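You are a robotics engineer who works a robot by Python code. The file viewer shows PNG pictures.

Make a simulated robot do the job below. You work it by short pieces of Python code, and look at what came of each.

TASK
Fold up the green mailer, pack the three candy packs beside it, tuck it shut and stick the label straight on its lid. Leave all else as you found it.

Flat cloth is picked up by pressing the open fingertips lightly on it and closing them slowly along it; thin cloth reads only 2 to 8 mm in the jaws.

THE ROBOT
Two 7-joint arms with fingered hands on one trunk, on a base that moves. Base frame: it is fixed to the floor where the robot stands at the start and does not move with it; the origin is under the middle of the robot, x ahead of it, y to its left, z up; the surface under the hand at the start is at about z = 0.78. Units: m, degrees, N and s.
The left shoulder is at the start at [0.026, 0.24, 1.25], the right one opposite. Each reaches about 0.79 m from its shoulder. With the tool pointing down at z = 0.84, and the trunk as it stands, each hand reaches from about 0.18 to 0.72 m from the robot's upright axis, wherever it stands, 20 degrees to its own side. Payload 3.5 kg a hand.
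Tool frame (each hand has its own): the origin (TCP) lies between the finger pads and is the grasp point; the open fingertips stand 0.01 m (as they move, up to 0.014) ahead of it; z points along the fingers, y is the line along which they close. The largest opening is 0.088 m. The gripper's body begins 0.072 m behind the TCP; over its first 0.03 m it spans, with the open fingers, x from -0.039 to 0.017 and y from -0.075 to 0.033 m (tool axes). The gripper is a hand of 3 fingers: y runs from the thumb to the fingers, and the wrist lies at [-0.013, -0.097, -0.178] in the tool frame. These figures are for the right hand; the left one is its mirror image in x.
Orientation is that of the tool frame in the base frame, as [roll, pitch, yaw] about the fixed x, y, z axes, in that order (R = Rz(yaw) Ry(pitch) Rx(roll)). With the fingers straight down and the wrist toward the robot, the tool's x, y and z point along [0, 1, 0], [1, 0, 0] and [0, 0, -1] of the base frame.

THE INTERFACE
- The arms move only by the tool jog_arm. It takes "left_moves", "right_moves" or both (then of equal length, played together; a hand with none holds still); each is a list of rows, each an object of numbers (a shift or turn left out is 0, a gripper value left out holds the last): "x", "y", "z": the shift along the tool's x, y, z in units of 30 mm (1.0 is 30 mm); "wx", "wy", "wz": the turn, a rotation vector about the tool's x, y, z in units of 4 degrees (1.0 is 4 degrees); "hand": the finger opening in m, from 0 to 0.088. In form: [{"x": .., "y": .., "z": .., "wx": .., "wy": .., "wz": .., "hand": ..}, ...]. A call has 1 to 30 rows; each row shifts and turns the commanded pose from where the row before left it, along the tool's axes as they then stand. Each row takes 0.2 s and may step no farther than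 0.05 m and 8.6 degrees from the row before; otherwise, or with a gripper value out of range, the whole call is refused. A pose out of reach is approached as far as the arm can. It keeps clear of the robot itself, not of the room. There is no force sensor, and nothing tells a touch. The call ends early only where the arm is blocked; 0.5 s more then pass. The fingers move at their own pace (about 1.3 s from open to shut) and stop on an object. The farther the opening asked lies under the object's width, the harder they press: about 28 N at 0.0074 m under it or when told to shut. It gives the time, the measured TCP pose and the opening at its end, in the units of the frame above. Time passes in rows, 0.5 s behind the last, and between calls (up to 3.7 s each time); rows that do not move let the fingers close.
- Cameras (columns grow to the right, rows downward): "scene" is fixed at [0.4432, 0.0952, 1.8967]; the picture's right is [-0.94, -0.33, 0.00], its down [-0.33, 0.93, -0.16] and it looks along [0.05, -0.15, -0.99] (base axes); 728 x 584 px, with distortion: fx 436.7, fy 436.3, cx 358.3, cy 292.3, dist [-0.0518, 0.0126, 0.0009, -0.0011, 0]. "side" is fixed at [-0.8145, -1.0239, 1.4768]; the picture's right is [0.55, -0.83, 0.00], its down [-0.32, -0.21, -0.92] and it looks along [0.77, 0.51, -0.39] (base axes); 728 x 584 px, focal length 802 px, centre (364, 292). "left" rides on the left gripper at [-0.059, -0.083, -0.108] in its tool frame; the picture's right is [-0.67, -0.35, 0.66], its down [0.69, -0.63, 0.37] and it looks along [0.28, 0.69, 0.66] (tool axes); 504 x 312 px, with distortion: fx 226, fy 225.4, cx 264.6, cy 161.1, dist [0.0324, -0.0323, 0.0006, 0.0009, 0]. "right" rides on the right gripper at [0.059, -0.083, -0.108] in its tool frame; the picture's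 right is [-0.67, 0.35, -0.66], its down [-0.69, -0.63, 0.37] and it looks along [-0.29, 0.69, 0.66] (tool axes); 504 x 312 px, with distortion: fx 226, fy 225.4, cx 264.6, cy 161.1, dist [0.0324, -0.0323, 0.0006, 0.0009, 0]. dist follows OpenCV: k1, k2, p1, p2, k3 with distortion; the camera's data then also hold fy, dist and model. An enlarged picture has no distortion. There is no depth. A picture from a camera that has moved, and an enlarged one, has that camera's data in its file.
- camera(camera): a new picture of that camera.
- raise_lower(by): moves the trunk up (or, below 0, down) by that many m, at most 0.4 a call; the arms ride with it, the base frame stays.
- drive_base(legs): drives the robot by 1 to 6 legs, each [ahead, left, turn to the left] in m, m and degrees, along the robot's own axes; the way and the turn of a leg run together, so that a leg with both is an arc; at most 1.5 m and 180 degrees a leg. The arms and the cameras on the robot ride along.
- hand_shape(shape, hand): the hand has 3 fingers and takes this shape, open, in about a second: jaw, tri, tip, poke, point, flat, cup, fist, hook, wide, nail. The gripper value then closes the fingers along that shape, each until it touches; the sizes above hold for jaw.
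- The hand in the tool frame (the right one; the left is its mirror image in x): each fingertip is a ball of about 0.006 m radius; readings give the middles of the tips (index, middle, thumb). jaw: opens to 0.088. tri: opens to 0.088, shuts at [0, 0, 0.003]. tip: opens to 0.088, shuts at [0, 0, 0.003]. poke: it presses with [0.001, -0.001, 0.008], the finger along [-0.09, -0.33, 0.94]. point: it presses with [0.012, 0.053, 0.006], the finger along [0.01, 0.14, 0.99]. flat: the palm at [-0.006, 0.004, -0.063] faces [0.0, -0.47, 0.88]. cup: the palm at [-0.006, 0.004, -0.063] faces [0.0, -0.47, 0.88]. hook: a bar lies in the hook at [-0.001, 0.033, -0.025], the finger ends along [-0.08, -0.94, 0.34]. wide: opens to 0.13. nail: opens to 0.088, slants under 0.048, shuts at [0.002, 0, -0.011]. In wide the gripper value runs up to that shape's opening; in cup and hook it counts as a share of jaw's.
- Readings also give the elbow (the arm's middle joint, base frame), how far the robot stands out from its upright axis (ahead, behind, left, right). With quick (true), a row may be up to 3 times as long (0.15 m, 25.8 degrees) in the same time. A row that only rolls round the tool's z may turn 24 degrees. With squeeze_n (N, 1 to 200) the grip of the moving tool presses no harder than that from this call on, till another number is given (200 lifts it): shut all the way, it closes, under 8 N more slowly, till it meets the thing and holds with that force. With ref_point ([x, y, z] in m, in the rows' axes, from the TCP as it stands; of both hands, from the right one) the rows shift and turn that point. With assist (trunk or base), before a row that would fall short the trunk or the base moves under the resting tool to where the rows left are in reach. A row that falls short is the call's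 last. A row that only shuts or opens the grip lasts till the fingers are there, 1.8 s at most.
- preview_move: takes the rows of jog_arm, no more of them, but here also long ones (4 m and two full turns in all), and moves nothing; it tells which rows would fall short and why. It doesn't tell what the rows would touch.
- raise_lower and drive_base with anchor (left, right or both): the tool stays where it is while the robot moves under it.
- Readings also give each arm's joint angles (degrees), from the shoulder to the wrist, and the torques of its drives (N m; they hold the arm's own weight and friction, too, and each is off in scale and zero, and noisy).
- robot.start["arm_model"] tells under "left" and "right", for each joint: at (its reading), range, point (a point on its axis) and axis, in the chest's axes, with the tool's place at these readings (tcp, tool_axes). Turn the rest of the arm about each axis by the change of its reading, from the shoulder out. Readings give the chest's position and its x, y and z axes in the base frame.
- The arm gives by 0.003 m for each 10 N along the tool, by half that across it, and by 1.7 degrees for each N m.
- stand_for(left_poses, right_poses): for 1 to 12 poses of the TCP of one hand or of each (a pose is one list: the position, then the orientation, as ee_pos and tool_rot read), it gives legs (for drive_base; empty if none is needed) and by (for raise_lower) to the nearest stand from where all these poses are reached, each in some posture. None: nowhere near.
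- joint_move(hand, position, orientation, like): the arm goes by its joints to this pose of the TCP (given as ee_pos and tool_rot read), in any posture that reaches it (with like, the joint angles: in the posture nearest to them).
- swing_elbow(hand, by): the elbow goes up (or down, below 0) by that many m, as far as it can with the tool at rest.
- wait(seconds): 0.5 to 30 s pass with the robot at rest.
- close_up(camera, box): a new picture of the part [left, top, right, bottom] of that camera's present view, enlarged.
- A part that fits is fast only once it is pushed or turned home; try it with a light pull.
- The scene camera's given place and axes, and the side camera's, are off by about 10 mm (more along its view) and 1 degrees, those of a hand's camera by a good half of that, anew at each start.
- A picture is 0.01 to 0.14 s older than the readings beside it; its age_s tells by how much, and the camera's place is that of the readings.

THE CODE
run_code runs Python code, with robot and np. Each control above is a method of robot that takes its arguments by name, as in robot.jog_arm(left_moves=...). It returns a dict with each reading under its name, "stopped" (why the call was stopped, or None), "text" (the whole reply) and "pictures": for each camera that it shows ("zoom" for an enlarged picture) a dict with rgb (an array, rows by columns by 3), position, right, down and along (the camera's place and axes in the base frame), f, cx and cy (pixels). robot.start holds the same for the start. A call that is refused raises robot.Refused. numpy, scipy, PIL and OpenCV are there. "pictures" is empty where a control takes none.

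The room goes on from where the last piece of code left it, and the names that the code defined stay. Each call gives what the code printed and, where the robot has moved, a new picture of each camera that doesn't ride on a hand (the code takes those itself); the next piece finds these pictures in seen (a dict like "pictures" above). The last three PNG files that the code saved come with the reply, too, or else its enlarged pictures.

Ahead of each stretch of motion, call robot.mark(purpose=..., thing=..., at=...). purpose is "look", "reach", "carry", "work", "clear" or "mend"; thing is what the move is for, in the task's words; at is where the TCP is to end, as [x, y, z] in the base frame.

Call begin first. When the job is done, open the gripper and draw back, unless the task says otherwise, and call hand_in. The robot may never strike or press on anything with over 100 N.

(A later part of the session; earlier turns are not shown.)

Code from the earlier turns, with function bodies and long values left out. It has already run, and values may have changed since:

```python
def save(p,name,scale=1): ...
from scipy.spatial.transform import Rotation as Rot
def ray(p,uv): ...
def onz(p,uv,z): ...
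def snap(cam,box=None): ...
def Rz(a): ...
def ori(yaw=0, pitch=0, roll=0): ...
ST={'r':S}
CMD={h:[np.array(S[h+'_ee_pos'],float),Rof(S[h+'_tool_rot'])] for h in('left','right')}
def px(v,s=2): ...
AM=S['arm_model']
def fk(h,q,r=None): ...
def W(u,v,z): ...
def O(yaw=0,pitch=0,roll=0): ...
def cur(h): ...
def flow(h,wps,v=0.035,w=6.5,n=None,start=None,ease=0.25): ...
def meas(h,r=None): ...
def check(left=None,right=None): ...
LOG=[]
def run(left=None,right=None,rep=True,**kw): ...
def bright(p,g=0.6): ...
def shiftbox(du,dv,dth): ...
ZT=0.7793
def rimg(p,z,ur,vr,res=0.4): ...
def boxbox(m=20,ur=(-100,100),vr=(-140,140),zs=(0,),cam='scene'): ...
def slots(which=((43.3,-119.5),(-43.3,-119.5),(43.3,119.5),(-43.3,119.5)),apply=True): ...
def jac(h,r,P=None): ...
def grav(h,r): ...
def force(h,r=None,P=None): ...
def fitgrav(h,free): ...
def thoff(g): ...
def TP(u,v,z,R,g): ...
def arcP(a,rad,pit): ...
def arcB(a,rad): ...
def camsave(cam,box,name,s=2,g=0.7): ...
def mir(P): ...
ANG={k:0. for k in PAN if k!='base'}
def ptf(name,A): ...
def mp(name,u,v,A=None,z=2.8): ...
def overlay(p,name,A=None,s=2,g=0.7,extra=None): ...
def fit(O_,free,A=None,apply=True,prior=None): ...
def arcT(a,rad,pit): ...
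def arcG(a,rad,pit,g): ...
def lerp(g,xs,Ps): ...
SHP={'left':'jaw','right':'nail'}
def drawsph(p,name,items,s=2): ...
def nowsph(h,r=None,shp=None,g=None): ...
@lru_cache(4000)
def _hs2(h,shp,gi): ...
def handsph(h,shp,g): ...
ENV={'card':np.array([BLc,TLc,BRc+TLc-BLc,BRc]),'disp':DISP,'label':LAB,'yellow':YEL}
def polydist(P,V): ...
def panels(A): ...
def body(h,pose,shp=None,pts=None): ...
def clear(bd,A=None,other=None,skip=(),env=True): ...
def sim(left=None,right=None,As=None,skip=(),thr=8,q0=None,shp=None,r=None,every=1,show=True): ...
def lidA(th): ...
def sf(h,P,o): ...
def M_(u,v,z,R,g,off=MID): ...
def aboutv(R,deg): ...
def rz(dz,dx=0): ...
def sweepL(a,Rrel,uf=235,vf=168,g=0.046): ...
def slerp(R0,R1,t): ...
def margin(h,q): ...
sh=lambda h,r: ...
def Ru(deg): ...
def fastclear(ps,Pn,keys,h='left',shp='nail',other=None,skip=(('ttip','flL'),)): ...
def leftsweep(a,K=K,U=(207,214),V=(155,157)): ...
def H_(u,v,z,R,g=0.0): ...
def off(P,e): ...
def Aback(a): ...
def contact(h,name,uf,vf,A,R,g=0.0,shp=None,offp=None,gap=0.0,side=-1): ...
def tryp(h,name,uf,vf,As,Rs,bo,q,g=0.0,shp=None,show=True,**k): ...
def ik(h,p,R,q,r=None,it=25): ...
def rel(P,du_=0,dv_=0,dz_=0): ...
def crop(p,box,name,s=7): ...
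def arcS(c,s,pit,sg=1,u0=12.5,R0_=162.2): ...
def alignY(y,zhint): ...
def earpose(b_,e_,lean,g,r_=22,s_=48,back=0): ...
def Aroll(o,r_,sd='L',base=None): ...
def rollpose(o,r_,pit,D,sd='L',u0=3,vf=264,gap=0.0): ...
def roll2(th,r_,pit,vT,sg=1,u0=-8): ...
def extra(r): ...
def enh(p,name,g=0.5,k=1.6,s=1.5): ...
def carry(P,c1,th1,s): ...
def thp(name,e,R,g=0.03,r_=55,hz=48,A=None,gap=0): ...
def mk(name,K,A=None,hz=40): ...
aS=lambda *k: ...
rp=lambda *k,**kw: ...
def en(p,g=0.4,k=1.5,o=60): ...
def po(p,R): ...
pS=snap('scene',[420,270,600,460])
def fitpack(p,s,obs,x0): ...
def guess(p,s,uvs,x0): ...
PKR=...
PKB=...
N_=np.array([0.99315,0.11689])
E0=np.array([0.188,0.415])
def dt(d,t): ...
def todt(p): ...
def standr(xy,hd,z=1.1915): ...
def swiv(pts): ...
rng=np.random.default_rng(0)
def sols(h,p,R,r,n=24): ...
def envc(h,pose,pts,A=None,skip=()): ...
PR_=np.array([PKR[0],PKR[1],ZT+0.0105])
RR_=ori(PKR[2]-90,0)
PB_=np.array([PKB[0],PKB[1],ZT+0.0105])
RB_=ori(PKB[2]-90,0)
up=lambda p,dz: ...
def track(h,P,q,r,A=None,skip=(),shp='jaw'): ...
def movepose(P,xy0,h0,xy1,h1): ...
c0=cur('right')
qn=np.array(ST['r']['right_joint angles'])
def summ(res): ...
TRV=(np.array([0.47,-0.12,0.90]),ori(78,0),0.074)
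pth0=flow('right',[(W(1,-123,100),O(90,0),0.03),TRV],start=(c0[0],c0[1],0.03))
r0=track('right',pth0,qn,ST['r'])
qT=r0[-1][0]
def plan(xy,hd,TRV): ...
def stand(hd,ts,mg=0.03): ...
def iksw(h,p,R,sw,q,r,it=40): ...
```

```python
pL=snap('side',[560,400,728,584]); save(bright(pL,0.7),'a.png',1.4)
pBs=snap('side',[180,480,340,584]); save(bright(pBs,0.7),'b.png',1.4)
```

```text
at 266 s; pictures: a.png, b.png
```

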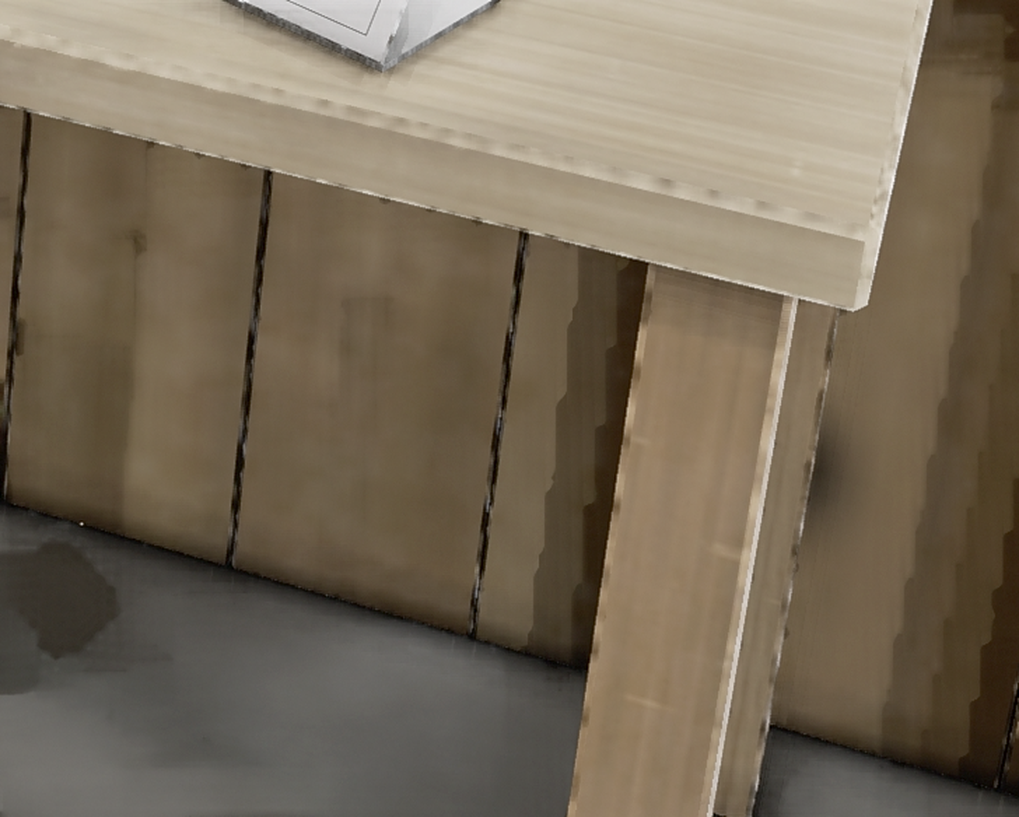

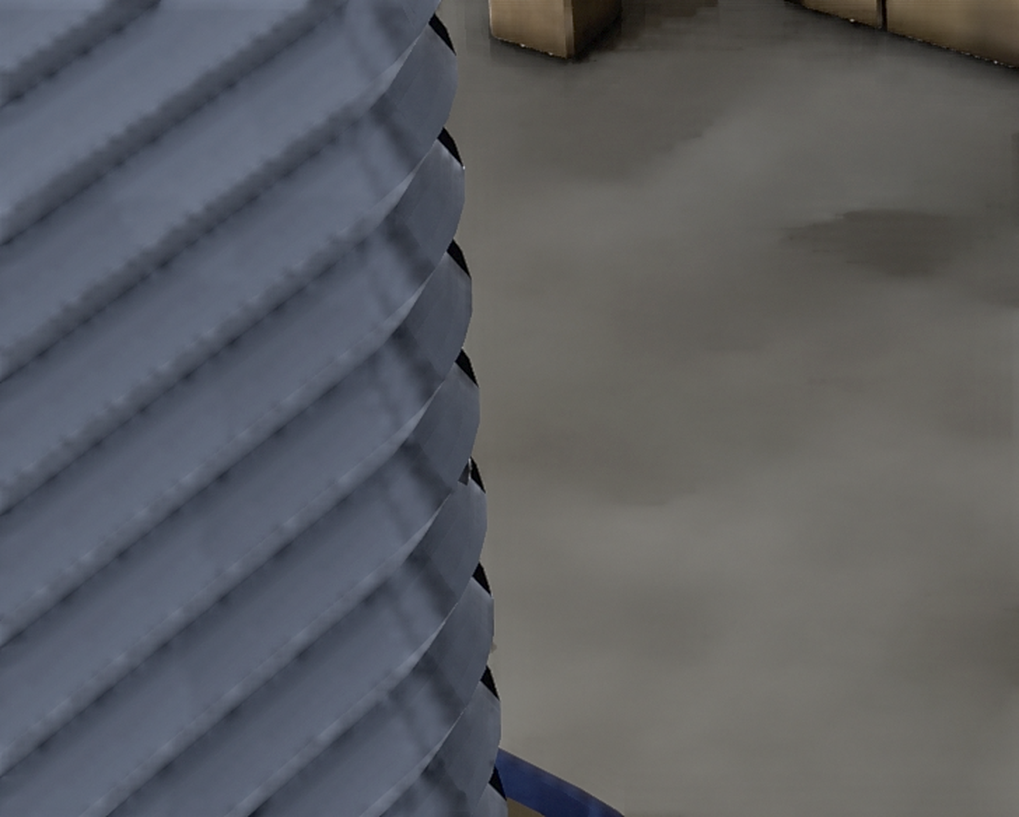

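```python
def rayd(p,uv,d):  # point on the ray at table-normal distance d
    o=np.array(p['position']); v=ray(p,uv)[0]; s=(d-(o[:2]-E0)@N_)/(v[:2]@N_); P=o+s*v; return np.round(np.r_[todt(P),P[2]],3)
print('corner',rayd(pL,px((866,238),1.4),0.0),rayd(pL,px((860,310),1.4),0.0))
for d in (0.02,0.03,0.04,0.06): print(d,[rayd(pL,px(uv,1.4),d).tolist() for uv in((650,265),(793,298),(570,810),(712,810))])
print('far leg foot',np.round(todt(onz(pBs,px([(492,38),(572,58),(622,15)],1.4),0.0)),3))
for z in (0.12,0.2,0.28): print(z,'side',np.round(onz(pBs,px([(500,750),(622,815)],1.4),z)[:,:2],3).tolist(),'scene',np.round(onz(pS,px([(262,142),(300,147),(360,170),(180,582),(420,668)],1.4),z)[:,:2],3).tolist())
print('skirt silhouette',[np.round(onz(pBs,px([uv],1.4),z)[0,:2],3).tolist() for uv,z in(((455,60),0.5),((455,60),0.55),((455,60),0.6))])
```

```text
corner [ 0.    -1.29   0.777] [-0.    -1.292  0.748]
0.02 [[0.02, -1.221, 0.733], [0.02, -1.27, 0.734], [0.02, -1.222, 0.483], [0.02, -1.272, 0.503]]
0.03 [[0.03, -1.22, 0.727], [0.03, -1.27, 0.728], [0.03, -1.221, 0.475], [0.03, -1.271, 0.495]]
0.04 [[0.04, -1.219, 0.721], [0.04, -1.269, 0.721], [0.04, -1.22, 0.467], [0.04, -1.271, 0.487]]
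0.06 [[0.06, -1.218, 0.708], [0.06, -1.269, 0.709], [0.06, -1.219, 0.45], [0.06, -1.27, 0.47]]
far leg foot [[ 0.629 -0.024]
 [ 0.632 -0.07 ]
 [ 0.675 -0.072]]
0.12 side [[0.326, 0.036], [0.324, -0.024]] scene [[0.138, -0.217], [0.102, -0.224], [0.04, -0.221], [0.088, 0.21], [-0.15, 0.212]]
0.2 side [[0.259, -0.026], [0.257, -0.083]] scene [[0.152, -0.203], [0.117, -0.209], [0.058, -0.207], [0.104, 0.205], [-0.123, 0.207]]
0.28 side [[0.192, -0.089], [0.19, -0.142]] scene [[0.166, -0.188], [0.132, -0.195], [0.076, -0.193], [0.12, 0.2], [-0.097, 0.202]]
skirt silhouette [[0.249, -0.037], [0.195, -0.088], [0.141, -0.138]]
at 266 s; pictures: none, as the robot has not moved
```

```python
HD=95.0; XY=dt(-0.205,-1.0); print(XY); rS=standr(XY,HD,1.25)
def fullplan(q,TRV,show=True):
    s=movepose((up(TRV[0],0.06),TRV[1],0.074),(0,0),0,XY,HD)
    q,e,pts=ik('right',s[0],s[1],q,rS,60)
    a=flow('right',[(np.array([0.75,-0.42,1.08]),ori(-35,0),0.074),(np.array([0.815,-0.585,0.96]),ori(-58,0),0.074),(up(PB_,0.05),RB_,0.074),(PB_,RB_,0.074)],start=s,v=0.045)
    b=flow('right',[(up(PB_,0.04),ori(-55,0),0.06),(np.array([0.885,-0.525,0.845]),ori(-15,0),0.06),(up(PR_,0.04),RR_,0.06),(PR_,RR_,0.06)],start=a[-1],v=0.045)
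    c=flow('right',[(up(PR_,0.05),RR_,0.06),(np.array([0.86,-0.42,0.98]),ori(25,0),0.06),(np.array([0.75,-0.33,1.12]),ori(35,0),0.06)],start=b[-1],v=0.045)
    for P in(a,b,c):
        res=track('right',P,q,rS); q=res[-1][0]
        if show: print('   ',summ(res))
    return q
for nm,wp in [('A',[(np.array([0.42,-0.04,0.90]),ori(50,0),0.05),(np.array([0.39,-0.22,0.96]),ori(-5,0),0.074),(np.array([0.37,-0.48,1.06]),ori(-70,0),0.074)]),
              ('B',[(np.array([0.42,-0.04,0.90]),ori(30,0),0.05),(np.array([0.42,-0.14,0.92]),ori(-40,0),0.074),(np.array([0.40,-0.48,1.06]),ori(-80,0),0.074)])]:
    P=flow('right',[(W(1,-123,100),O(85,0),0.03)]+wp,start=(c0[0],c0[1],0.03),v=0.045)
    res=track('right',P,qn,ST['r']); print(nm,len(P),summ(res),np.round(res[-1][6][3],2))
    fullplan(res[-1][0],wp[-1])
    for sw in (100,130):
        q,e,pts=iksw('right',wp[-1][0],wp[-1][1],sw,res[-1][0],ST['r'],80); print('  swung',sw,np.round(q),np.round(pts[3],2),round(e*1000)); fullplan(q,wp[-1])
```

```text
[ 0.10129425 -0.60211245]
A 29 card 117 env (117.4, 'mtip', 'card') err 0 lim 2 j4 79 j2 110 dq 7 sw [37, 35, 37, 38, 39, 52, 65, 74, 74] q [145, 110, -145, 126, 97, -107, 142] [ 0.08 -0.52  1.3 ]
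    card 61 env (61.4, 'ttip', 'card') err 267 lim 1 j4 80 j2 146 dq 15 sw [73, 91, 104, 78, 55, 72, 78] q [126, 146, -146, 80, 71, -81, 155]
    card 115 env (90.0, 'cam', 'disp') err 279 lim 1 j4 52 j2 146 dq 12 sw [73, 70, 81, 93, 103] q [148, 146, -146, 52, 67, -32, 31]
    card 120 env (106.9, 'cam', 'disp') err 229 lim 1 j4 53 j2 146 dq 14 sw [97, 68, 66, 71] q [86, 143, -102, 113, 90, -62, 73]
  swung 100 [ 169.  131. -146.  125.  101. -137.  148.] [ 0.04 -0.53  1.2 ] 103
    card 61 env (61.4, 'ttip', 'card') err 267 lim 1 j4 80 j2 146 dq 15 sw [73, 92, 105, 78, 55, 72, 78] q [126, 146, -146, 80, 71, -81, 155]
    card 115 env (90.0, 'cam', 'disp') err 279 lim 1 j4 52 j2 146 dq 12 sw [73, 70, 81, 93, 103] q [148, 146, -146, 52, 67, -32, 31]
    card 120 env (106.9, 'cam', 'disp') err 229 lim 1 j4 53 j2 146 dq 14 sw [97, 68, 66, 71] q [86, 143, -102, 113, 90, -62, 73]
  swung 130 [ 169.  146. -146.  123.  163. -163.  171.] [ 0.02 -0.52  1.13] 234
    card 61 env (61.4, 'ttip', 'card') err 267 lim 1 j4 80 j2 146 dq 15 sw [73, 92, 105, 78, 55, 72, 78] q [126, 146, -146, 80, 71, -81, 155]
    card 115 env (90.0, 'cam', 'disp') err 279 lim 1 j4 52 j2 146 dq 12 sw [73, 70, 81, 93, 103] q [148, 146, -146, 52, 67, -32, 31]
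    card 120 env (106.9, 'cam', 'disp') err 229 lim 1 j4 53 j2 146 dq 14 sw [97, 68, 66, 71] q [86, 143, -102, 113, 90, -62, 73]
B 33 card 96 env (96.5, 'itip', 'card') err 25 lim 1 j4 79 j2 96 dq 38 sw [37, 34, 34, 36, 35, 76, 18, 40, 61, 61] q [141, 96, -146, 117, 104, -101, 151] [ 0.13 -0.5   1.34]
    card 64 env (64.4, 'ttip', 'card') err 267 lim 1 j4 80 j2 146 dq 16 sw [63, 90, 98, 60, 63, 78, 78] q [126, 146, -146, 80, 71, -81, 155]
    card 115 env (90.0, 'cam', 'disp') err 279 lim 1 j4 52 j2 146 dq 12 sw [73, 70, 81, 93, 103] q [148, 146, -146, 52, 67, -32, 31]
    card 120 env (106.9, 'cam', 'disp') err 229 lim 1 j4 53 j2 146 dq 14 sw [97, 68, 66, 71] q [86, 143, -102, 113, 90, -62, 73]
  swung 100 [  30.   84.  -12.  116.  123. -157.  171.] [ 0.13 -0.53  1.18] 5
    card -12 env (-11.7, 'fore', 'card') err 0 lim 1 j4 71 j2 91 dq 14 sw [98, 91, 87, 109, 115, 111, 111] q [-32, 38, 40, 71, 49, -102, 140]
    card -4 env (-3.8, 'fore', 'card') err 0 lim 24 j4 39 j2 58 dq 11 sw [110, 102, 97, 93, 97] q [-21, 56, 23, 39, 72, -33, 21]
    card 46 env (46.3, 'upper', 'card') err 0 lim 1 j4 48 j2 73 dq 10 sw [93, 83, 89, 91] q [-65, 73, 67, 110, 89, -84, 78]
  swung 130 [  29.   67.   14.  121.  163. -163.  171.] [ 0.15 -0.51  1.1 ] 271
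    card -12 env (-11.7, 'fore', 'card') err 0 lim 1 j4 71 j2 91 dq 14 sw [98, 91, 87, 109, 115, 111, 111] q [-32, 38, 40, 71, 49, -102, 140]
    card -4 env (-3.8, 'fore', 'card') err 0 lim 24 j4 39 j2 58 dq 11 sw [110, 102, 97, 93, 97] q [-21, 56, 23, 39, 72, -33, 21]
    card 46 env (46.3, 'upper', 'card') err 0 lim 1 j4 48 j2 73 dq 10 sw [93, 83, 89, 91] q [-65, 73, 67, 110, 89, -84, 78]
at 266 s; pictures: none, as the robot has not moved
```

```python
TRV=(np.array([0.43,-0.12,0.90]),ori(0,0),0.074)
P0=flow('right',[(W(1,-123,100),O(80,0),0.03),(np.array([0.43,-0.04,0.90]),ori(40,0),0.05),TRV],start=(c0[0],c0[1],0.03),v=0.045)
res=track('right',P0,qn,ST['r']); print(len(P0),summ(res),np.round(res[-1][6][3],2)); qT=res[-1][0]
S0=np.r_[XY,0]+Rz(HD)@np.array([0.03,-0.24,0]); print('shoulder',S0)
def pol(az,rad,z,yaw,g): return (S0+np.array([rad*np.cos(np.radians(az)),rad*np.sin(np.radians(az)),z]),ori(yaw,0),g)
def sweep(q,s,show=True):
    a=flow('right',[pol(75,0.52,0.93,60,0.074),pol(45,0.56,0.92,20,0.074),pol(20,0.55,0.90,-25,0.074),(up(PB_,0.06),RB_,0.074),(PB_,RB_,0.074)],start=s,v=0.045)
    b=flow('right',[(up(PB_,0.04),ori(-55,0),0.06),(np.array([0.885,-0.525,0.845]),ori(-15,0),0.06),(up(PR_,0.04),RR_,0.06),(PR_,RR_,0.06)],start=a[-1],v=0.045)
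    c=flow('right',[(up(PR_,0.05),RR_,0.06),pol(25,0.59,0.91,30,0.06),pol(45,0.57,0.92,45,0.06),pol(75,0.52,0.93,70,0.06),s],start=b[-1],v=0.045)
    for P in(a,b,c):
        res=track('right',P,q,rS); q=res[-1][0]
        if show: print('   ',len(P),summ(res))
s=movepose((up(TRV[0],0.06),TRV[1],0.074),(0,0),0,XY,HD)
q1,e,pts=ik('right',s[0],s[1],qT,rS,60); print('as is',np.round(q1),round(swiv(pts))); sweep(q1,s)
for sw in (60,80,100,130):
    q,e,pts=iksw('right',s[0],s[1],sw,q1,rS,80); print('swung',sw,np.round(q),np.round(pts[3],2),round(e*1000)); sweep(q,s)
```

```text
16 card 168 env (168.0, 'mtip', 'card') err 0 lim 13 j4 80 j2 39 dq 7 sw [37, 33, 35, 36, 36] q [116, 39, -134, 124, 52, -62, 154] [ 0.33 -0.29  1.32]
shoulder [ 0.33776631 -0.55130923  0.        ]
as is [ 114.   37. -134.  122.   52.  -59.  153.] 36
    33 card 88 env (40.1, 'ttip', 'disp') err 0 lim 2 j4 71 j2 106 dq 12 sw [34, 30, 31, 30, 25, 17, 11, -8, -29, -29] q [35, 84, -144, 71, 135, -19, 135]
    16 card 80 env (80.0, 'upper', 'card') err 0 lim 1 j4 40 j2 98 dq 17 sw [-23, -16, -8, 9, 29] q [-15, 76, -47, 40, -34, 8, 170]
    28 card 89 env (50.1, 'ttip', 'disp') err 42 lim 1 j4 49 j2 101 dq 74 sw [22, 14, 15, 26, 30, 30, 28, 22] q [121, 29, -143, 122, 46, -51, 164]
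swung 60 [  95.   49. -112.  123.   58.  -75.  137.] [ 0.43 -0.25  1.31] 0
    33 card 86 env (40.1, 'ttip', 'disp') err 0 lim 2 j4 71 j2 106 dq 12 sw [59, 55, 50, 43, 35, 24, 14, -8, -29, -29] q [34, 84, -144, 71, 135, -19, 135]
    16 card 80 env (80.0, 'upper', 'card') err 0 lim 1 j4 40 j2 98 dq 16 sw [-23, -16, -8, 9, 29] q [-15, 76, -47, 40, -34, 8, 170]
    28 card 89 env (50.1, 'ttip', 'disp') err 42 lim 1 j4 49 j2 101 dq 74 sw [22, 14, 15, 26, 30, 30, 28, 22] q [121, 29, -143, 122, 46, -51, 164]
swung 80 [ 76.  53. -90. 123.  61. -89. 126.] [ 0.47 -0.27  1.23] 0
    33 card 80 env (40.1, 'ttip', 'disp') err 0 lim 17 j4 71 j2 108 dq 7 sw [78, 73, 67, 58, 47, 34, 19, -3, -14, -14] q [18, 90, -117, 71, 114, -29, 150]
    16 card 80 env (80.3, 'upper', 'card') err 0 lim 3 j4 40 j2 100 dq 13 sw [-12, -10, -6, 9, 28] q [-14, 76, -48, 40, -31, 7, 168]
    28 card 89 env (50.1, 'ttip', 'disp') err 42 lim 1 j4 49 j2 101 dq 72 sw [22, 14, 15, 26, 30, 30, 28, 22] q [121, 29, -143, 122, 46, -51, 164]
swung 100 [  56.   49.  -68.  123.   62. -102.  116.] [ 0.49 -0.3   1.15] 0
    33 card 73 env (40.1, 'ttip', 'disp') err 0 lim 16 j4 72 j2 108 dq 6 sw [98, 91, 85, 74, 60, 44, 23, 0, 0, 0] q [-5, 91, -82, 72, 104, -39, 156]
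    16 card 84 env (84.2, 'upper', 'card') err 0 lim 10 j4 40 j2 102 dq 10 sw [-2, -2, 2, 10, 17] q [-9, 79, -63, 40, 17, 7, 131]
    28 card 89 env (50.1, 'ttip', 'disp') err 2 lim 1 j4 50 j2 101 dq 43 sw [17, 13, 15, 26, 30, 30, 28, 22] q [121, 29, -143, 122, 46, -51, 163]
swung 130 [  34.   34.  -42.  122.   57. -118.   99.] [ 0.46 -0.36  1.04] 0
    33 card 12 env (12.5, 'fore', 'card') err 0 lim 10 j4 70 j2 74 dq 9 sw [127, 121, 115, 107, 98, 90, 78, 69, 72, 72] q [-42, 57, 13, 70, 70, -86, 154]
    16 card 50 env (50.5, 'upper', 'card') err 0 lim 11 j4 39 j2 69 dq 13 sw [69, 67, 68, 67, 75] q [-23, 63, 3, 39, 86, -24, 25]
    28 card 19 env (18.7, 'fore', 'card') err 0 lim 22 j4 49 j2 82 dq 7 sw [68, 63, 76, 91, 105, 113, 121, 127] q [36, 36, -44, 122, 58, -117, 101]
at 266 s; pictures: none, as the robot has not moved
```

```python
import time
CARD=ENV['card']
def track2(P,q,r,h='right'):
    lo,hi=np.array(AM[h]['range']).T; cs=[];lim=[];dq=[];er=[];sw=[]
    for ps in P:
        q2,e,pts=ik(h,ps[0],ps[1],q,r,20); dq.append(np.abs(q2-q).max()); q=q2
        n,X,rs=body(h,ps,'jaw',pts); cs.append((polydist(X,CARD)-rs).min()*1000); lim.append(np.minimum(q-lo,hi-q).min()); er.append(e*1000); sw.append(swiv(pts))
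    return q,dict(c=min(cs),lim=min(lim),dq=max(dq),e=max(er),sw=sw[-1],cs=cs)
QS={sw:iksw('right',s[0],s[1],sw,q1,rS,80)[0] for sw in(125,135,145)}
def outb(x): return flow('right',[pol(75,x[0],x[1],x[2],0.074),pol(47,x[3],x[4],x[5],0.074),pol(20,x[6],x[7],x[8],0.074),(up(PB_,0.06),RB_,0.074),(PB_,RB_,0.074)],start=s,v=0.045)
t0=time.time(); best=[]
lo_=np.array([0.48,0.93,40,0.50,0.94,-10,0.50,0.90,-55]); hi_=np.array([0.58,1.02,85,0.61,1.06,50,0.60,1.04,10])
while time.time()-t0<40:
    x=lo_+(hi_-lo_)*rng.random(9) if len(best)<25 else np.clip(best[rng.integers(3)][1]+(hi_-lo_)*0.15*rng.standard_normal(9),lo_,hi_)
    P=outb(x); o=[track2(P,QS[sw],rS)[1] for sw in(125,145)]
    sc=min(min(a['c'],6*a['lim'])-5*max(0,a['dq']-14)-10*a['e'] for a in o); best.append((sc,x,o)); best.sort(key=lambda b:-b[0])
print(len(best))
for b in best[:4]: print(round(b[0]),np.round(b[1],2).tolist(),[{k:round(v) for k,v in a.items() if k!='cs'} for a in b[2]])
print(np.round(best[0][2][0]['cs']))
```

```text
70
19 [0.58, 0.93, 82.95, 0.56, 1.06, 45.1, 0.55, 1.0, -44.98] [{'c': 42, 'lim': 13, 'dq': 11, 'e': 0, 'sw': 16}, {'c': 19, 'lim': 14, 'dq': 7, 'e': 0, 'sw': 92}]
16 [0.58, 0.93, 84.29, 0.54, 1.05, 42.68, 0.56, 1.04, -29.9] [{'c': 44, 'lim': 14, 'dq': 11, 'e': 0, 'sw': 12}, {'c': 16, 'lim': 19, 'dq': 7, 'e': 0, 'sw': 99}]
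16 [0.58, 0.93, 85.0, 0.52, 1.04, 39.27, 0.57, 1.02, -31.67] [{'c': 42, 'lim': 14, 'dq': 12, 'e': 0, 'sw': 15}, {'c': 16, 'lim': 20, 'dq': 8, 'e': 0, 'sw': 99}]
15 [0.58, 0.93, 85.0, 0.51, 1.03, 50.0, 0.55, 1.03, -34.97] [{'c': 44, 'lim': 14, 'dq': 19, 'e': 0, 'sw': 14}, {'c': 16, 'lim': 17, 'dq': 9, 'e': 0, 'sw': 96}]
[ 62.  55.  50.  46.  43.  42.  42.  43.  44.  45.  46.  48.  50.  58.
  73.  94. 120. 146. 167. 167. 162. 160. 161. 163. 167. 168. 169. 171.
 171. 171. 170. 170. 169. 168. 167. 162. 158. 156. 155. 155. 155. 152.
 149. 145. 139. 130. 118.]
at 266 s; pictures: none, as the robot has not moved
```

```python
def ev(P,q,r=None,tag=''):
    q2,o=track2(P,q,r or rS); print('   ',tag,len(P),{k:round(v) for k,v in o.items() if k!='cs'},np.round(q2).astype(int).tolist()); return q2
def back(yaws,start,end): return flow('right',[(up(start[0],0.05),start[1],0.06),pol(25,0.59,0.91,yaws[0],0.06),pol(45,0.57,0.92,yaws[1],0.06),pol(75,0.52,0.93,yaws[2],0.06),(end[0],ori(yaws[3],0),0.06)],start=start,v=0.045)
RED_=(PR_,RR_,0.06); BLU_=(PB_,RB_,0.06)
print('return from red')
for sw in (35,45,55):
    q=iksw('right',PR_,RR_,sw,[-24,71,-20,42,98,-14,32],rS)[0]; print(sw,np.round(q))
    for ya in ((30,45,70,95),(22,25,45,80),(40,75,115,150)): ev(back(ya,RED_,s),q,tag=str(ya))
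q=np.array([-9,79,-63,40,17,7,131.]); q=ik('right',PR_,RR_,q,rS,50)[0]; print('j6>0')
for ya in ((22,25,45,80),(40,75,115,150),(50,95,140,175)): ev(back(ya,RED_,s),q,tag=str(ya))
print('red first')
for sw,y0 in((36,175),(60,150),(80,95),(100,95)):
    s2=(s[0],ori(y0,0),0.074); qq=qn if y0>120 else q1
    q=iksw('right',s2[0],s2[1],sw,qq,rS,120)[0]; print(sw,y0,np.round(q))
    a=flow('right',[pol(75,0.52,0.93,22+(y0-22)*0.7,0.074),pol(45,0.57,0.92,22+(y0-22)*0.35,0.074),pol(25,0.59,0.91,22+(y0-22)*0.1,0.074),(up(PR_,0.05),RR_,0.074),RED_],start=s2,v=0.045)
    q=ev(a,q,tag='out')
    b=flow('right',[(up(PR_,0.04),RR_,0.06),(np.array([0.885,-0.525,0.845]),ori(-15,0),0.06),(up(PB_,0.04),ori(-58,0),0.06),BLU_],start=RED_,v=0.045)
    q=ev(b,q,tag='r>b')
    c=flow('right',[(up(PB_,0.06),RB_,0.06),pol(20,0.55,0.90,-25,0.06),pol(45,0.56,0.92,20,0.06),pol(75,0.52,0.93,60,0.06),s],start=BLU_,v=0.045)
    q=ev(c,q,tag='back')
```

```text
return from red
35 [-17.  75. -40.  39. 134.  -9.   6.]
    (30, 45, 70, 95) 28 {'c': 89, 'lim': 1, 'dq': 40, 'e': 1, 'sw': 23} [121, 30, -143, 122, 46, -51, 163]
    (22, 25, 45, 80) 28 {'c': 92, 'lim': 1, 'dq': 73, 'e': 0, 'sw': 19} [124, 22, -143, 120, 62, -53, 171]
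    (40, 75, 115, 150) 29 {'c': 72, 'lim': 28, 'dq': 13, 'e': 0, 'sw': 97} [52, 58, -60, 115, 79, -59, 28]
45 [-20.  72. -28.  39. 115. -12.  18.]
    (30, 45, 70, 95) 28 {'c': 70, 'lim': 21, 'dq': 16, 'e': 0, 'sw': 106} [51, 47, -62, 123, 61, -106, 113]
    (22, 25, 45, 80) 28 {'c': 77, 'lim': 23, 'dq': 38, 'e': 0, 'sw': 97} [62, 46, -74, 121, 70, -115, 139]
    (40, 75, 115, 150) 29 {'c': 57, 'lim': 29, 'dq': 11, 'e': 0, 'sw': 107} [44, 54, -50, 115, 80, -68, 26]
55 [-22.  69. -17.  39. 102. -16.  23.]
    (30, 45, 70, 95) 28 {'c': 39, 'lim': 22, 'dq': 13, 'e': 0, 'sw': 119} [42, 41, -51, 122, 60, -113, 106]
    (22, 25, 45, 80) 28 {'c': 45, 'lim': 24, 'dq': 13, 'e': 0, 'sw': 120} [44, 37, -53, 120, 66, -130, 129]
    (40, 75, 115, 150) 29 {'c': 43, 'lim': 27, 'dq': 13, 'e': 0, 'sw': 111} [41, 51, -45, 114, 80, -72, 25]
j6>0
    (22, 25, 45, 80) 28 {'c': 92, 'lim': 1, 'dq': 40, 'e': 0, 'sw': 19} [124, 22, -143, 120, 62, -53, 171]
    (40, 75, 115, 150) 29 {'c': 93, 'lim': 3, 'dq': 23, 'e': 0, 'sw': 28} [115, 44, -144, 114, -31, -14, 153]
    (50, 95, 140, 175) 31 {'c': 90, 'lim': 34, 'dq': 12, 'e': 0, 'sw': 75} [75, 61, -89, 106, -87, 39, 138]
red first
36 175 [ 109.   49. -136.  105.   11.   15.   71.]
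    out 31 {'c': 80, 'lim': 4, 'dq': 12, 'e': 0, 'sw': -26} [18, 77, -127, 40, 90, 23, 89]
    r>b 17 {'c': 90, 'lim': 1, 'dq': 89, 'e': 155, 'sw': -30} [35, 84, -145, 70, 137, -19, 134]
    back 33 {'c': 88, 'lim': 1, 'dq': 12, 'e': 0, 'sw': 22} [121, 29, -144, 122, 45, -51, 164]
60 150 [  92.   60. -111.  115. -128.   25.  171.]
    out 28 {'c': -14, 'lim': 1, 'dq': 58, 'e': 8, 'sw': 143} [-10, 44, 60, 40, -156, 47, 163]
    r>b 17 {'c': -46, 'lim': 1, 'dq': 19, 'e': 366, 'sw': -144} [29, 14, 132, 107, -163, 63, 171]
    back 33 {'c': -45, 'lim': 1, 'dq': 17, 'e': 394, 'sw': 135} [27, 35, -31, 126, -163, 107, 171]
80 95 [ 76.  53. -90. 123.  61. -89. 126.]
    out 28 {'c': 81, 'lim': 23, 'dq': 10, 'e': 0, 'sw': -18} [14, 79, -117, 40, 85, 20, 89]
    r>b 17 {'c': 90, 'lim': 1, 'dq': 89, 'e': 155, 'sw': -30} [35, 84, -145, 70, 137, -19, 134]
    back 33 {'c': 88, 'lim': 1, 'dq': 12, 'e': 0, 'sw': 22} [121, 29, -144, 122, 45, -51, 164]
100 95 [  56.   49.  -68.  123.   62. -102.  116.]
    out 28 {'c': 74, 'lim': 23, 'dq': 25, 'e': 1, 'sw': 1} [2, 80, -88, 40, 64, 12, 97]
    r>b 17 {'c': 118, 'lim': 13, 'dq': 21, 'e': 0, 'sw': 24} [-35, 84, -34, 70, 92, -56, 159]
    back 33 {'c': 38, 'lim': 13, 'dq': 9, 'e': 0, 'sw': 119} [41, 41, -51, 122, 60, -113, 106]
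at 266 s; pictures: none, as the robot has not moved
```

```python
c0=cur('right'); cl=cur('left')
r1=[(W(2,-122,30),O(90,0),0.03),(W(2,-122,36),O(90,0),0.03)]
TRV=(np.array([0.43,-0.12,0.90]),ori(0,0),0.074)
Rp_=r1+flow('right',[(W(1,-123,100),O(82,0),0.03),(np.array([0.43,-0.04,0.905]),ori(42,0),0.05),TRV],start=r1[-1],v=0.045)
TRL=(np.array([0.33,0.30,0.91]),ori(10,0),0.07)
Lp=[cl,cl]+flow('left',[(W(3,52,55),O(-86,0),0.07),(W(-8,58,112),O(-70,0),0.07),(np.array([0.39,0.27,0.91]),ori(-30,0),0.07),TRL],v=0.045,w=7.2)
n=max(len(Lp),len(Rp_)); print(len(Lp),len(Rp_))
Rp_=r1+flow('right',[(W(1,-123,100),O(82,0),0.03),(np.array([0.43,-0.04,0.905]),ori(42,0),0.05),TRV],start=r1[-1],v=0.045,n=n-2)
sim(Lp,Rp_,ANG,skip=[('l','*','base'),('l','*','table')],thr=10); print(check(Lp,Rp_))
```

```text
20 18
0  R ttip/outR:8 thumb/topR:10
1  R ttip/outR:8
2  R ttip/outR:9 thumb/topR:10
18  L SHORT 6 
19  L SHORT 16 
{'left': [-5.0, 43.0, -2.0, 143.0, 59.0, -112.0, 79.0], 'right': [116.0, 38.0, -134.0, 124.0, 52.0, -61.0, 154.0]}
left hand would fall short: row 19, 20 (row 19: joint 4 at its end (1 is at the shoulder); short by 0.008 m and 5.0 degrees; another posture of the arm reaches the last pose; with assist the robot looks for a place from which the rows are in reach)
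left fingertips at the last pose, as now bent (base frame): [[0.369, 0.299, 0.908], [0.366, 0.312, 0.909], [0.287, 0.291, 0.909]]
right fingertips at the last pose, as now bent (base frame): [[0.437, -0.115, 0.899], [0.437, -0.131, 0.9], [0.421, -0.121, 0.9]]
False
at 266 s; pictures: scene, side
```

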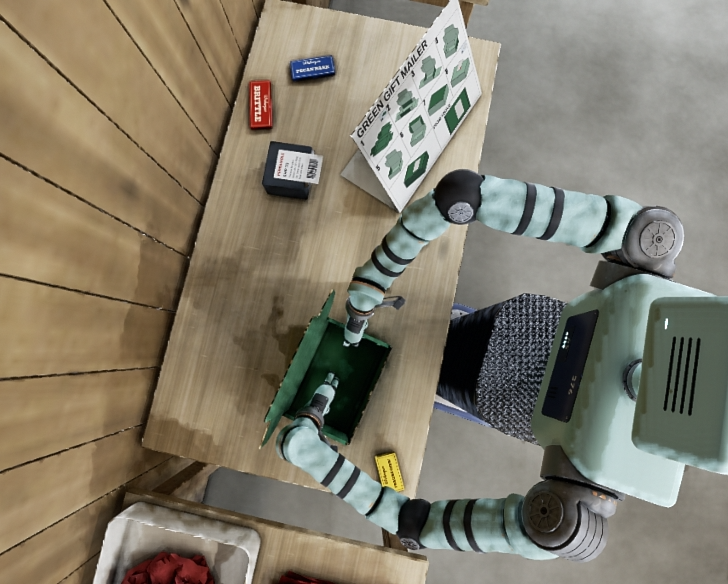

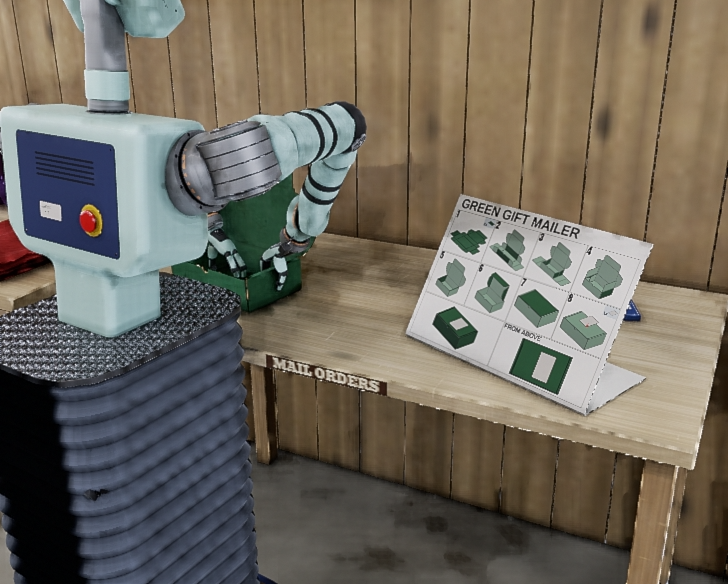

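```python
TRL=(np.array([0.385,0.315,0.89]),ori(-15,0),0.07)
Lp=[cl,cl]+flow('left',[(W(3,52,55),O(-84,0),0.07),(W(-10,62,108),O(-62,0),0.07),TRL],v=0.045,w=6.5,n=16)
Rp_=r1+flow('right',[(W(1,-123,100),O(82,0),0.03),(np.array([0.43,-0.04,0.905]),ori(42,0),0.05),TRV],start=r1[-1],v=0.045,n=16)
sim(Lp,Rp_,ANG,skip=[('l','*','base'),('l','*','table')],thr=10)
if check(Lp,Rp_):
    robot.mark(purpose='clear',thing='green mailer, both side walls locked',at=TRV[0].tolist())
    run(Lp,Rp_)
    print('swivel',swiv(fk('right',ST['r']['right_joint angles'])[2]))
    p=snap('scene',boxbox(15)); overlay(p,'c.png',s=1.5,g=0.55)
    pr=snap('right'); save(bright(pr,0.7),'a.png',2.2)
    pl=snap('left'); save(bright(pl,0.7),'b.png',2.2)
```

```text
0  R ttip/outR:8 thumb/topR:10
1  R ttip/outR:8
2  R ttip/outR:9 thumb/topR:10
{'left': [-1.0, 52.0, -1.0, 128.0, 69.0, -84.0, 40.0], 'right': [116.0, 38.0, -134.0, 124.0, 52.0, -61.0, 154.0]}
left tcp [-96.8 129.2 112.1] err [ 0.  -3.8  1.4] [0.1 0.1 0. ] open 0.0667 tips [[-57.4, 117.1, 108.5], [-55.5, 131.2, 109.6], [-137.3, 136.0, 109.5]]
   q [-0.9, 50.2, -0.3, 130.0, 68.9, -86.9, 41.5] tau [4.93, 6.69, 3.97, 2.98, 0.01, 0.27, -0.01] elbow [0.0446, 0.4703, 0.9948]
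right tcp [ -15.4 -298.2  121.8] err [-1.3 -1.8  1.1] [ 0.  -0.   0.3] open 0.0731 tips [[26.7, -288.6, 119.0], [27.4, -304.5, 118.8], [-58.7, -302.3, 119.8]]
   q [104.6, 48.4, -120.5, 126.7, 55.7, -72.7, 144.1] tau [11.92, 2.28, 4.38, -0.48, -0.24, -0.32, 0.07] elbow [0.3327, -0.3473, 1.2768]
t 270.5 chest [-0.0002, 0.001, 1.1925] base [-0.0015, -0.0044, 0.2]
swivel 52.79889120075324
at 271 s; pictures: scene, side, c.png, a.png, b.png
```

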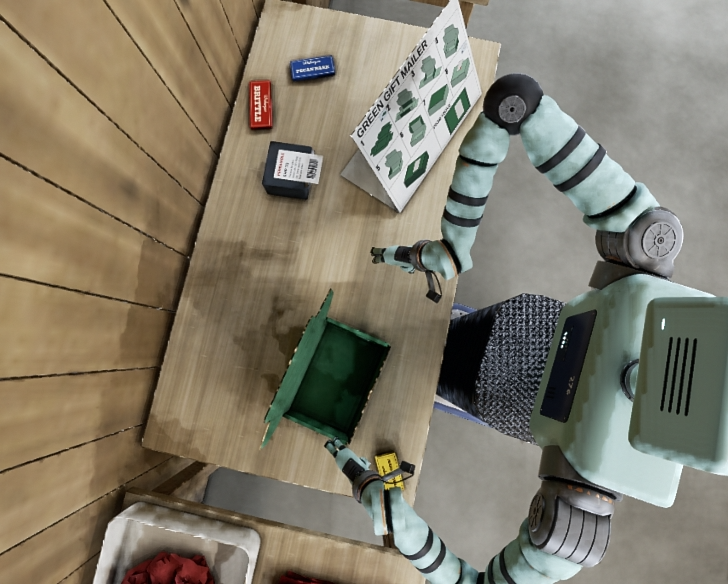

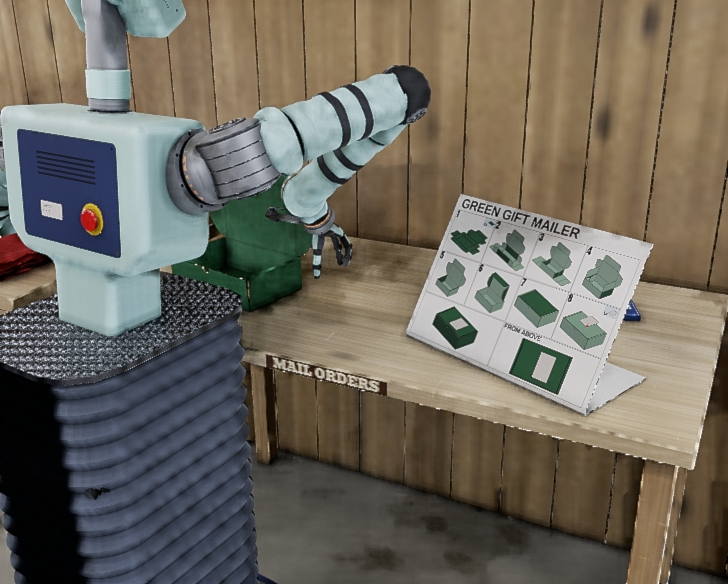

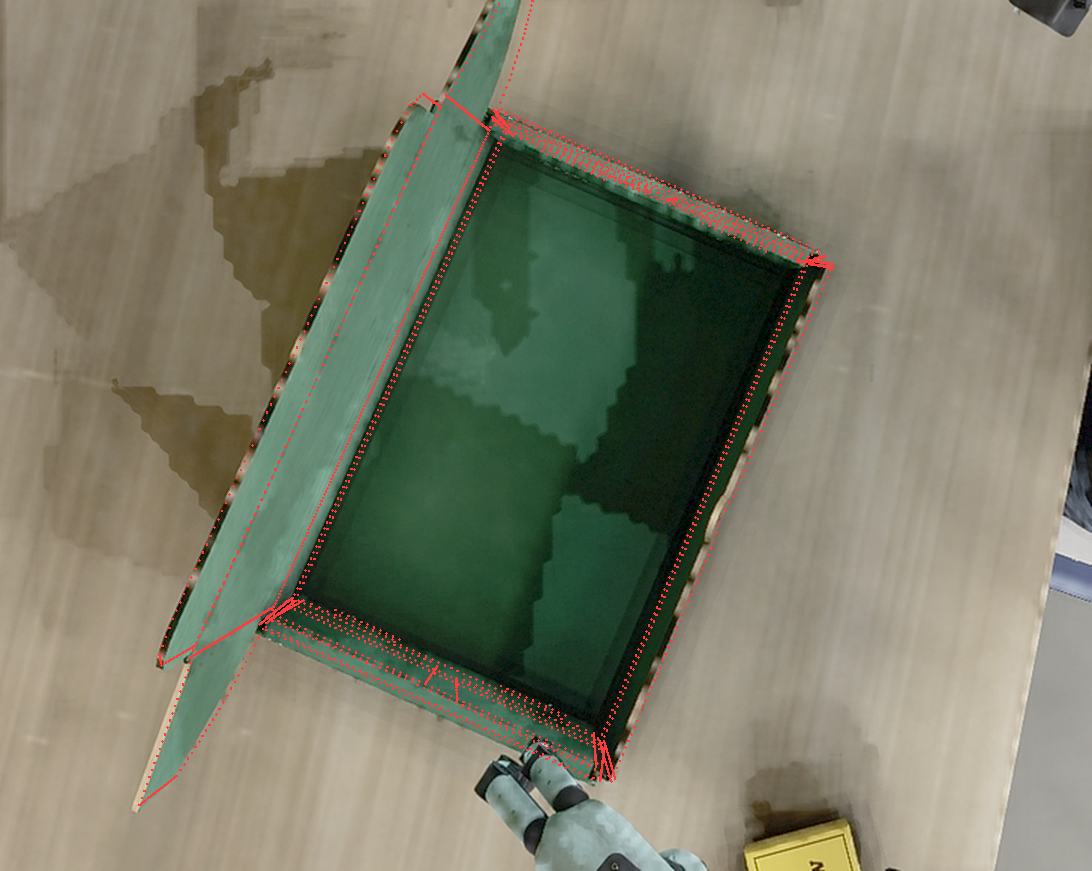

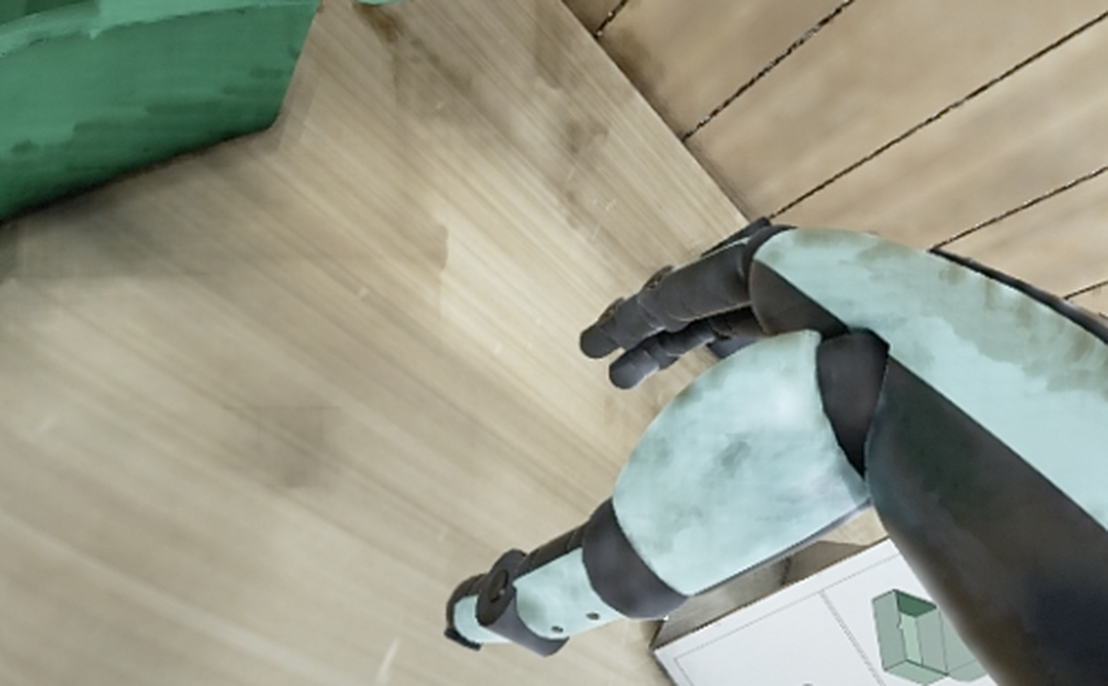

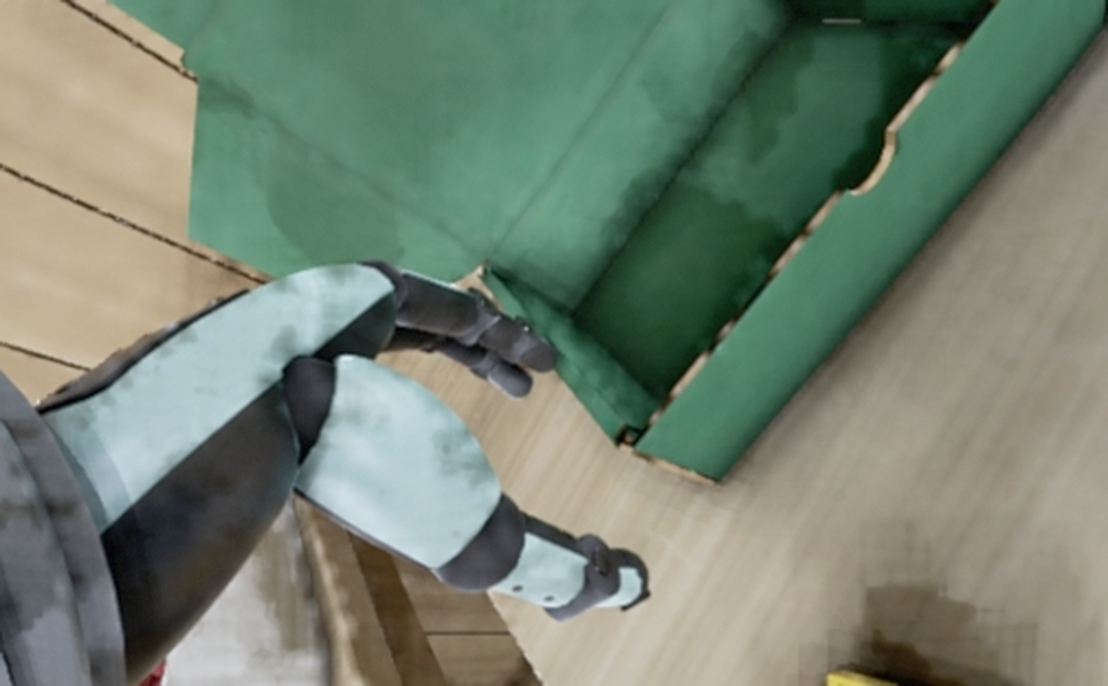

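```python
shiftbox(0.5,1.8,0)
def arcleg(p0,p1):
    th=np.radians(p1[2]-p0[2]); d=Rz(-p0[2])[:2,:2]@(np.array(p1[:2])-p0[:2])
    V=np.array([[np.sin(th),-(1-np.cos(th))],[1-np.cos(th),np.sin(th)]])/th if abs(th)>1e-4 else np.eye(2)
    return [float(x) for x in np.linalg.solve(V,d)]+[float(p1[2]-p0[2])]
def arcat(p0,leg,s):
    th=np.radians(leg[2])*s; V=np.array([[np.sin(th),-(1-np.cos(th))],[1-np.cos(th),np.sin(th)]])/th if abs(th)>1e-4 else np.eye(2)
    return np.r_[np.array(p0[:2])+Rz(p0[2])[:2,:2]@V@np.array(leg[:2])*s,p0[2]+leg[2]*s]
def simdrive(p0,leg,dz=0,n=10):
    B={h:body(h,cur(h),SHP[h],fk(h,ST['r'][h+'_joint angles'])[2]) for h in('left','right')}
    for s_ in np.linspace(0,1,n+1):
        p=arcat(p0,leg,s_); R=Rz(p[2]-p0[2]); cs=np.array([[0.088,0.07],[0.088,-0.07],[-0.135,0.07],[-0.135,-0.07]])@Rz(p[2])[:2,:2].T+p[:2]
        t='%.1f %s skirt %.0f'%(s_,np.round(p,2),-(todt(cs)[:,0].max()+0.10)*1000)
        for h,(n_,X,rs) in B.items():
            X2=(X-np.r_[p0[:2],0])@R.T+np.r_[p[:2],dz]; t+=' %s %s ymax %.2f'%(h[0],clear((n_,X2,rs),ANG)[0],(X2[:,1]+rs).max())
        print(t)
p0=ST['r']['robot x, y, heading']; XY=dt(-0.21,-1.0); leg=arcleg(p0,[XY[0],XY[1],HD]); print(leg); simdrive(p0,leg,0.06)
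```

```text
[-0.42241044126859256, -0.53460244769046, 94.8]
0.0 [-0.  -0.   0.2] skirt 42 l (83.0, 'itip', 'inL') ymax 0.52 r (113.1, 'index', 'flR') ymax -0.04
0.1 [-0.04 -0.06  9.68] skirt 90 l (102.8, 'mtip', 'front') ymax 0.46 r (111.8, 'index', 'flR') ymax -0.04
0.2 [-0.07 -0.12 19.16] skirt 115 l (146.1, 'mtip', 'yellow') ymax 0.39 r (125.2, 'index', 'flR') ymax -0.05
0.3 [-0.08 -0.19 28.64] skirt 132 l (161.1, 'mtip', 'table') ymax 0.31 r (146.3, 'itip', 'outR') ymax -0.05
0.4 [-0.09 -0.26 38.12] skirt 142 l (161.1, 'mtip', 'table') ymax 0.27 r (143.4, 'itip', 'outR') ymax -0.04
0.5 [-0.08 -0.33 47.6 ] skirt 144 l (161.1, 'mtip', 'table') ymax 0.22 r (151.1, 'itip', 'outR') ymax -0.04
0.6 [-0.07 -0.39 57.08] skirt 138 l (161.1, 'mtip', 'table') ymax 0.15 r (167.3, 'mtip', 'front') ymax -0.05
0.7 [-4.000e-02 -4.500e-01  6.656e+01] skirt 123 l (161.1, 'mtip', 'table') ymax 0.08 r (171.1, 'mtip', 'table') ymax -0.05
0.8 [-0.   -0.51 76.04] skirt 102 l (161.1, 'mtip', 'table') ymax -0.01 r (171.1, 'mtip', 'table') ymax -0.07
0.9 [ 4.000e-02 -5.600e-01  8.552e+01] skirt 73 l (161.1, 'mtip', 'table') ymax -0.10 r (171.1, 'mtip', 'table') ymax -0.09
1.0 [ 0.1 -0.6 95. ] skirt 37 l (161.1, 'mtip', 'table') ymax -0.19 r (171.1, 'mtip', 'table') ymax -0.11
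at 271 s; pictures: none, as the robot has not moved
```

```python
def sync(r,bias=None):
    ST['r']=r; LOG.append(r)
    for h in('left','right'):
        p,R=meas(h,r); CMD[h]=[p-(bias[h] if bias else 0),R]
def errs(): return {h:meas(h)[0]-CMD[h][0] for h in('left','right')}
b0=errs(); print(b0)
robot.mark(purpose='reach',thing='the blue and red candy packs',at=up(PB_,0.06).tolist())
r=robot.raise_lower(by=0.06); sync(r,b0); print(r['stopped'],r['chest position'],r['right_ee_pos'],r['left_ee_pos'])
r=robot.drive_base(legs=[leg]); dh=r['robot x, y, heading'][2]-p0[2]; sync(r,{h:Rz(dh)@v for h,v in b0.items()}); print(r['text'])
print(todt(np.array(r['robot x, y, heading'][:2])))
```

```text
{'left': array([-0.0003, -0.0038,  0.0014]), 'right': array([-0.0015, -0.0017,  0.0011])}
None [-0.0133, 0.001, 1.2517] [0.4298, -0.1214, 0.9591] [0.3848, 0.3099, 0.9493]
time_s: 276.4
left_ee_pos: [-0.2478, -0.2357, 0.9525]
left_tool_rot: [-180.0, 0.2, 169.4]
left_gripper_width: 0.0667
left_shape: jaw
left_fingertips: [[-0.0051, 0.0409, 0.0035], [0.0091, 0.0403, 0.0024], [-0.0004, -0.0411, 0.0027]]
left_joint angles: [4.8, 71.2, -18.2, 127.5, 64.3, -66.9, 51.6]
left_joint torques: [5.41, 8.21, 5.13, 2.28, -0.12, 0.3, 0.05]
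left_elbow: [-0.4315, -0.5744, 1.1455]
right_ee_pos: [0.1805, -0.1588, 0.9609]
right_tool_rot: [179.9, 0.0, -175.8]
right_gripper_width: 0.0732
right_shape: jaw
right_fingertips: [[0.0057, 0.0428, 0.0028], [-0.0102, 0.0421, 0.003], [-0.0001, -0.0435, 0.002]]
right_joint angles: [72.0, 53.5, -86.1, 123.8, 61.2, -91.3, 124.4]
right_joint torques: [12.36, 3.96, 5.79, 0.98, -0.3, -0.4, 0.15]
right_elbow: [0.4776, -0.2765, 1.2215]
trunk travel left (down, up): [-0.326, 0.128]
robot x, y, heading: [0.0964, -0.5967, 94.8]
stands out: [0.492, 0.263, 0.598, 0.475]
chest position: [0.0922, -0.61, 1.2512]
chest axes: [[-0.0767, 0.9959, -0.0474], [-0.997, -0.0769, -0.0012], [-0.0048, 0.0472, 0.9989]]
cut short: leg 1
[-0.20923015 -0.99406273]
at 276 s; pictures: scene, side
```

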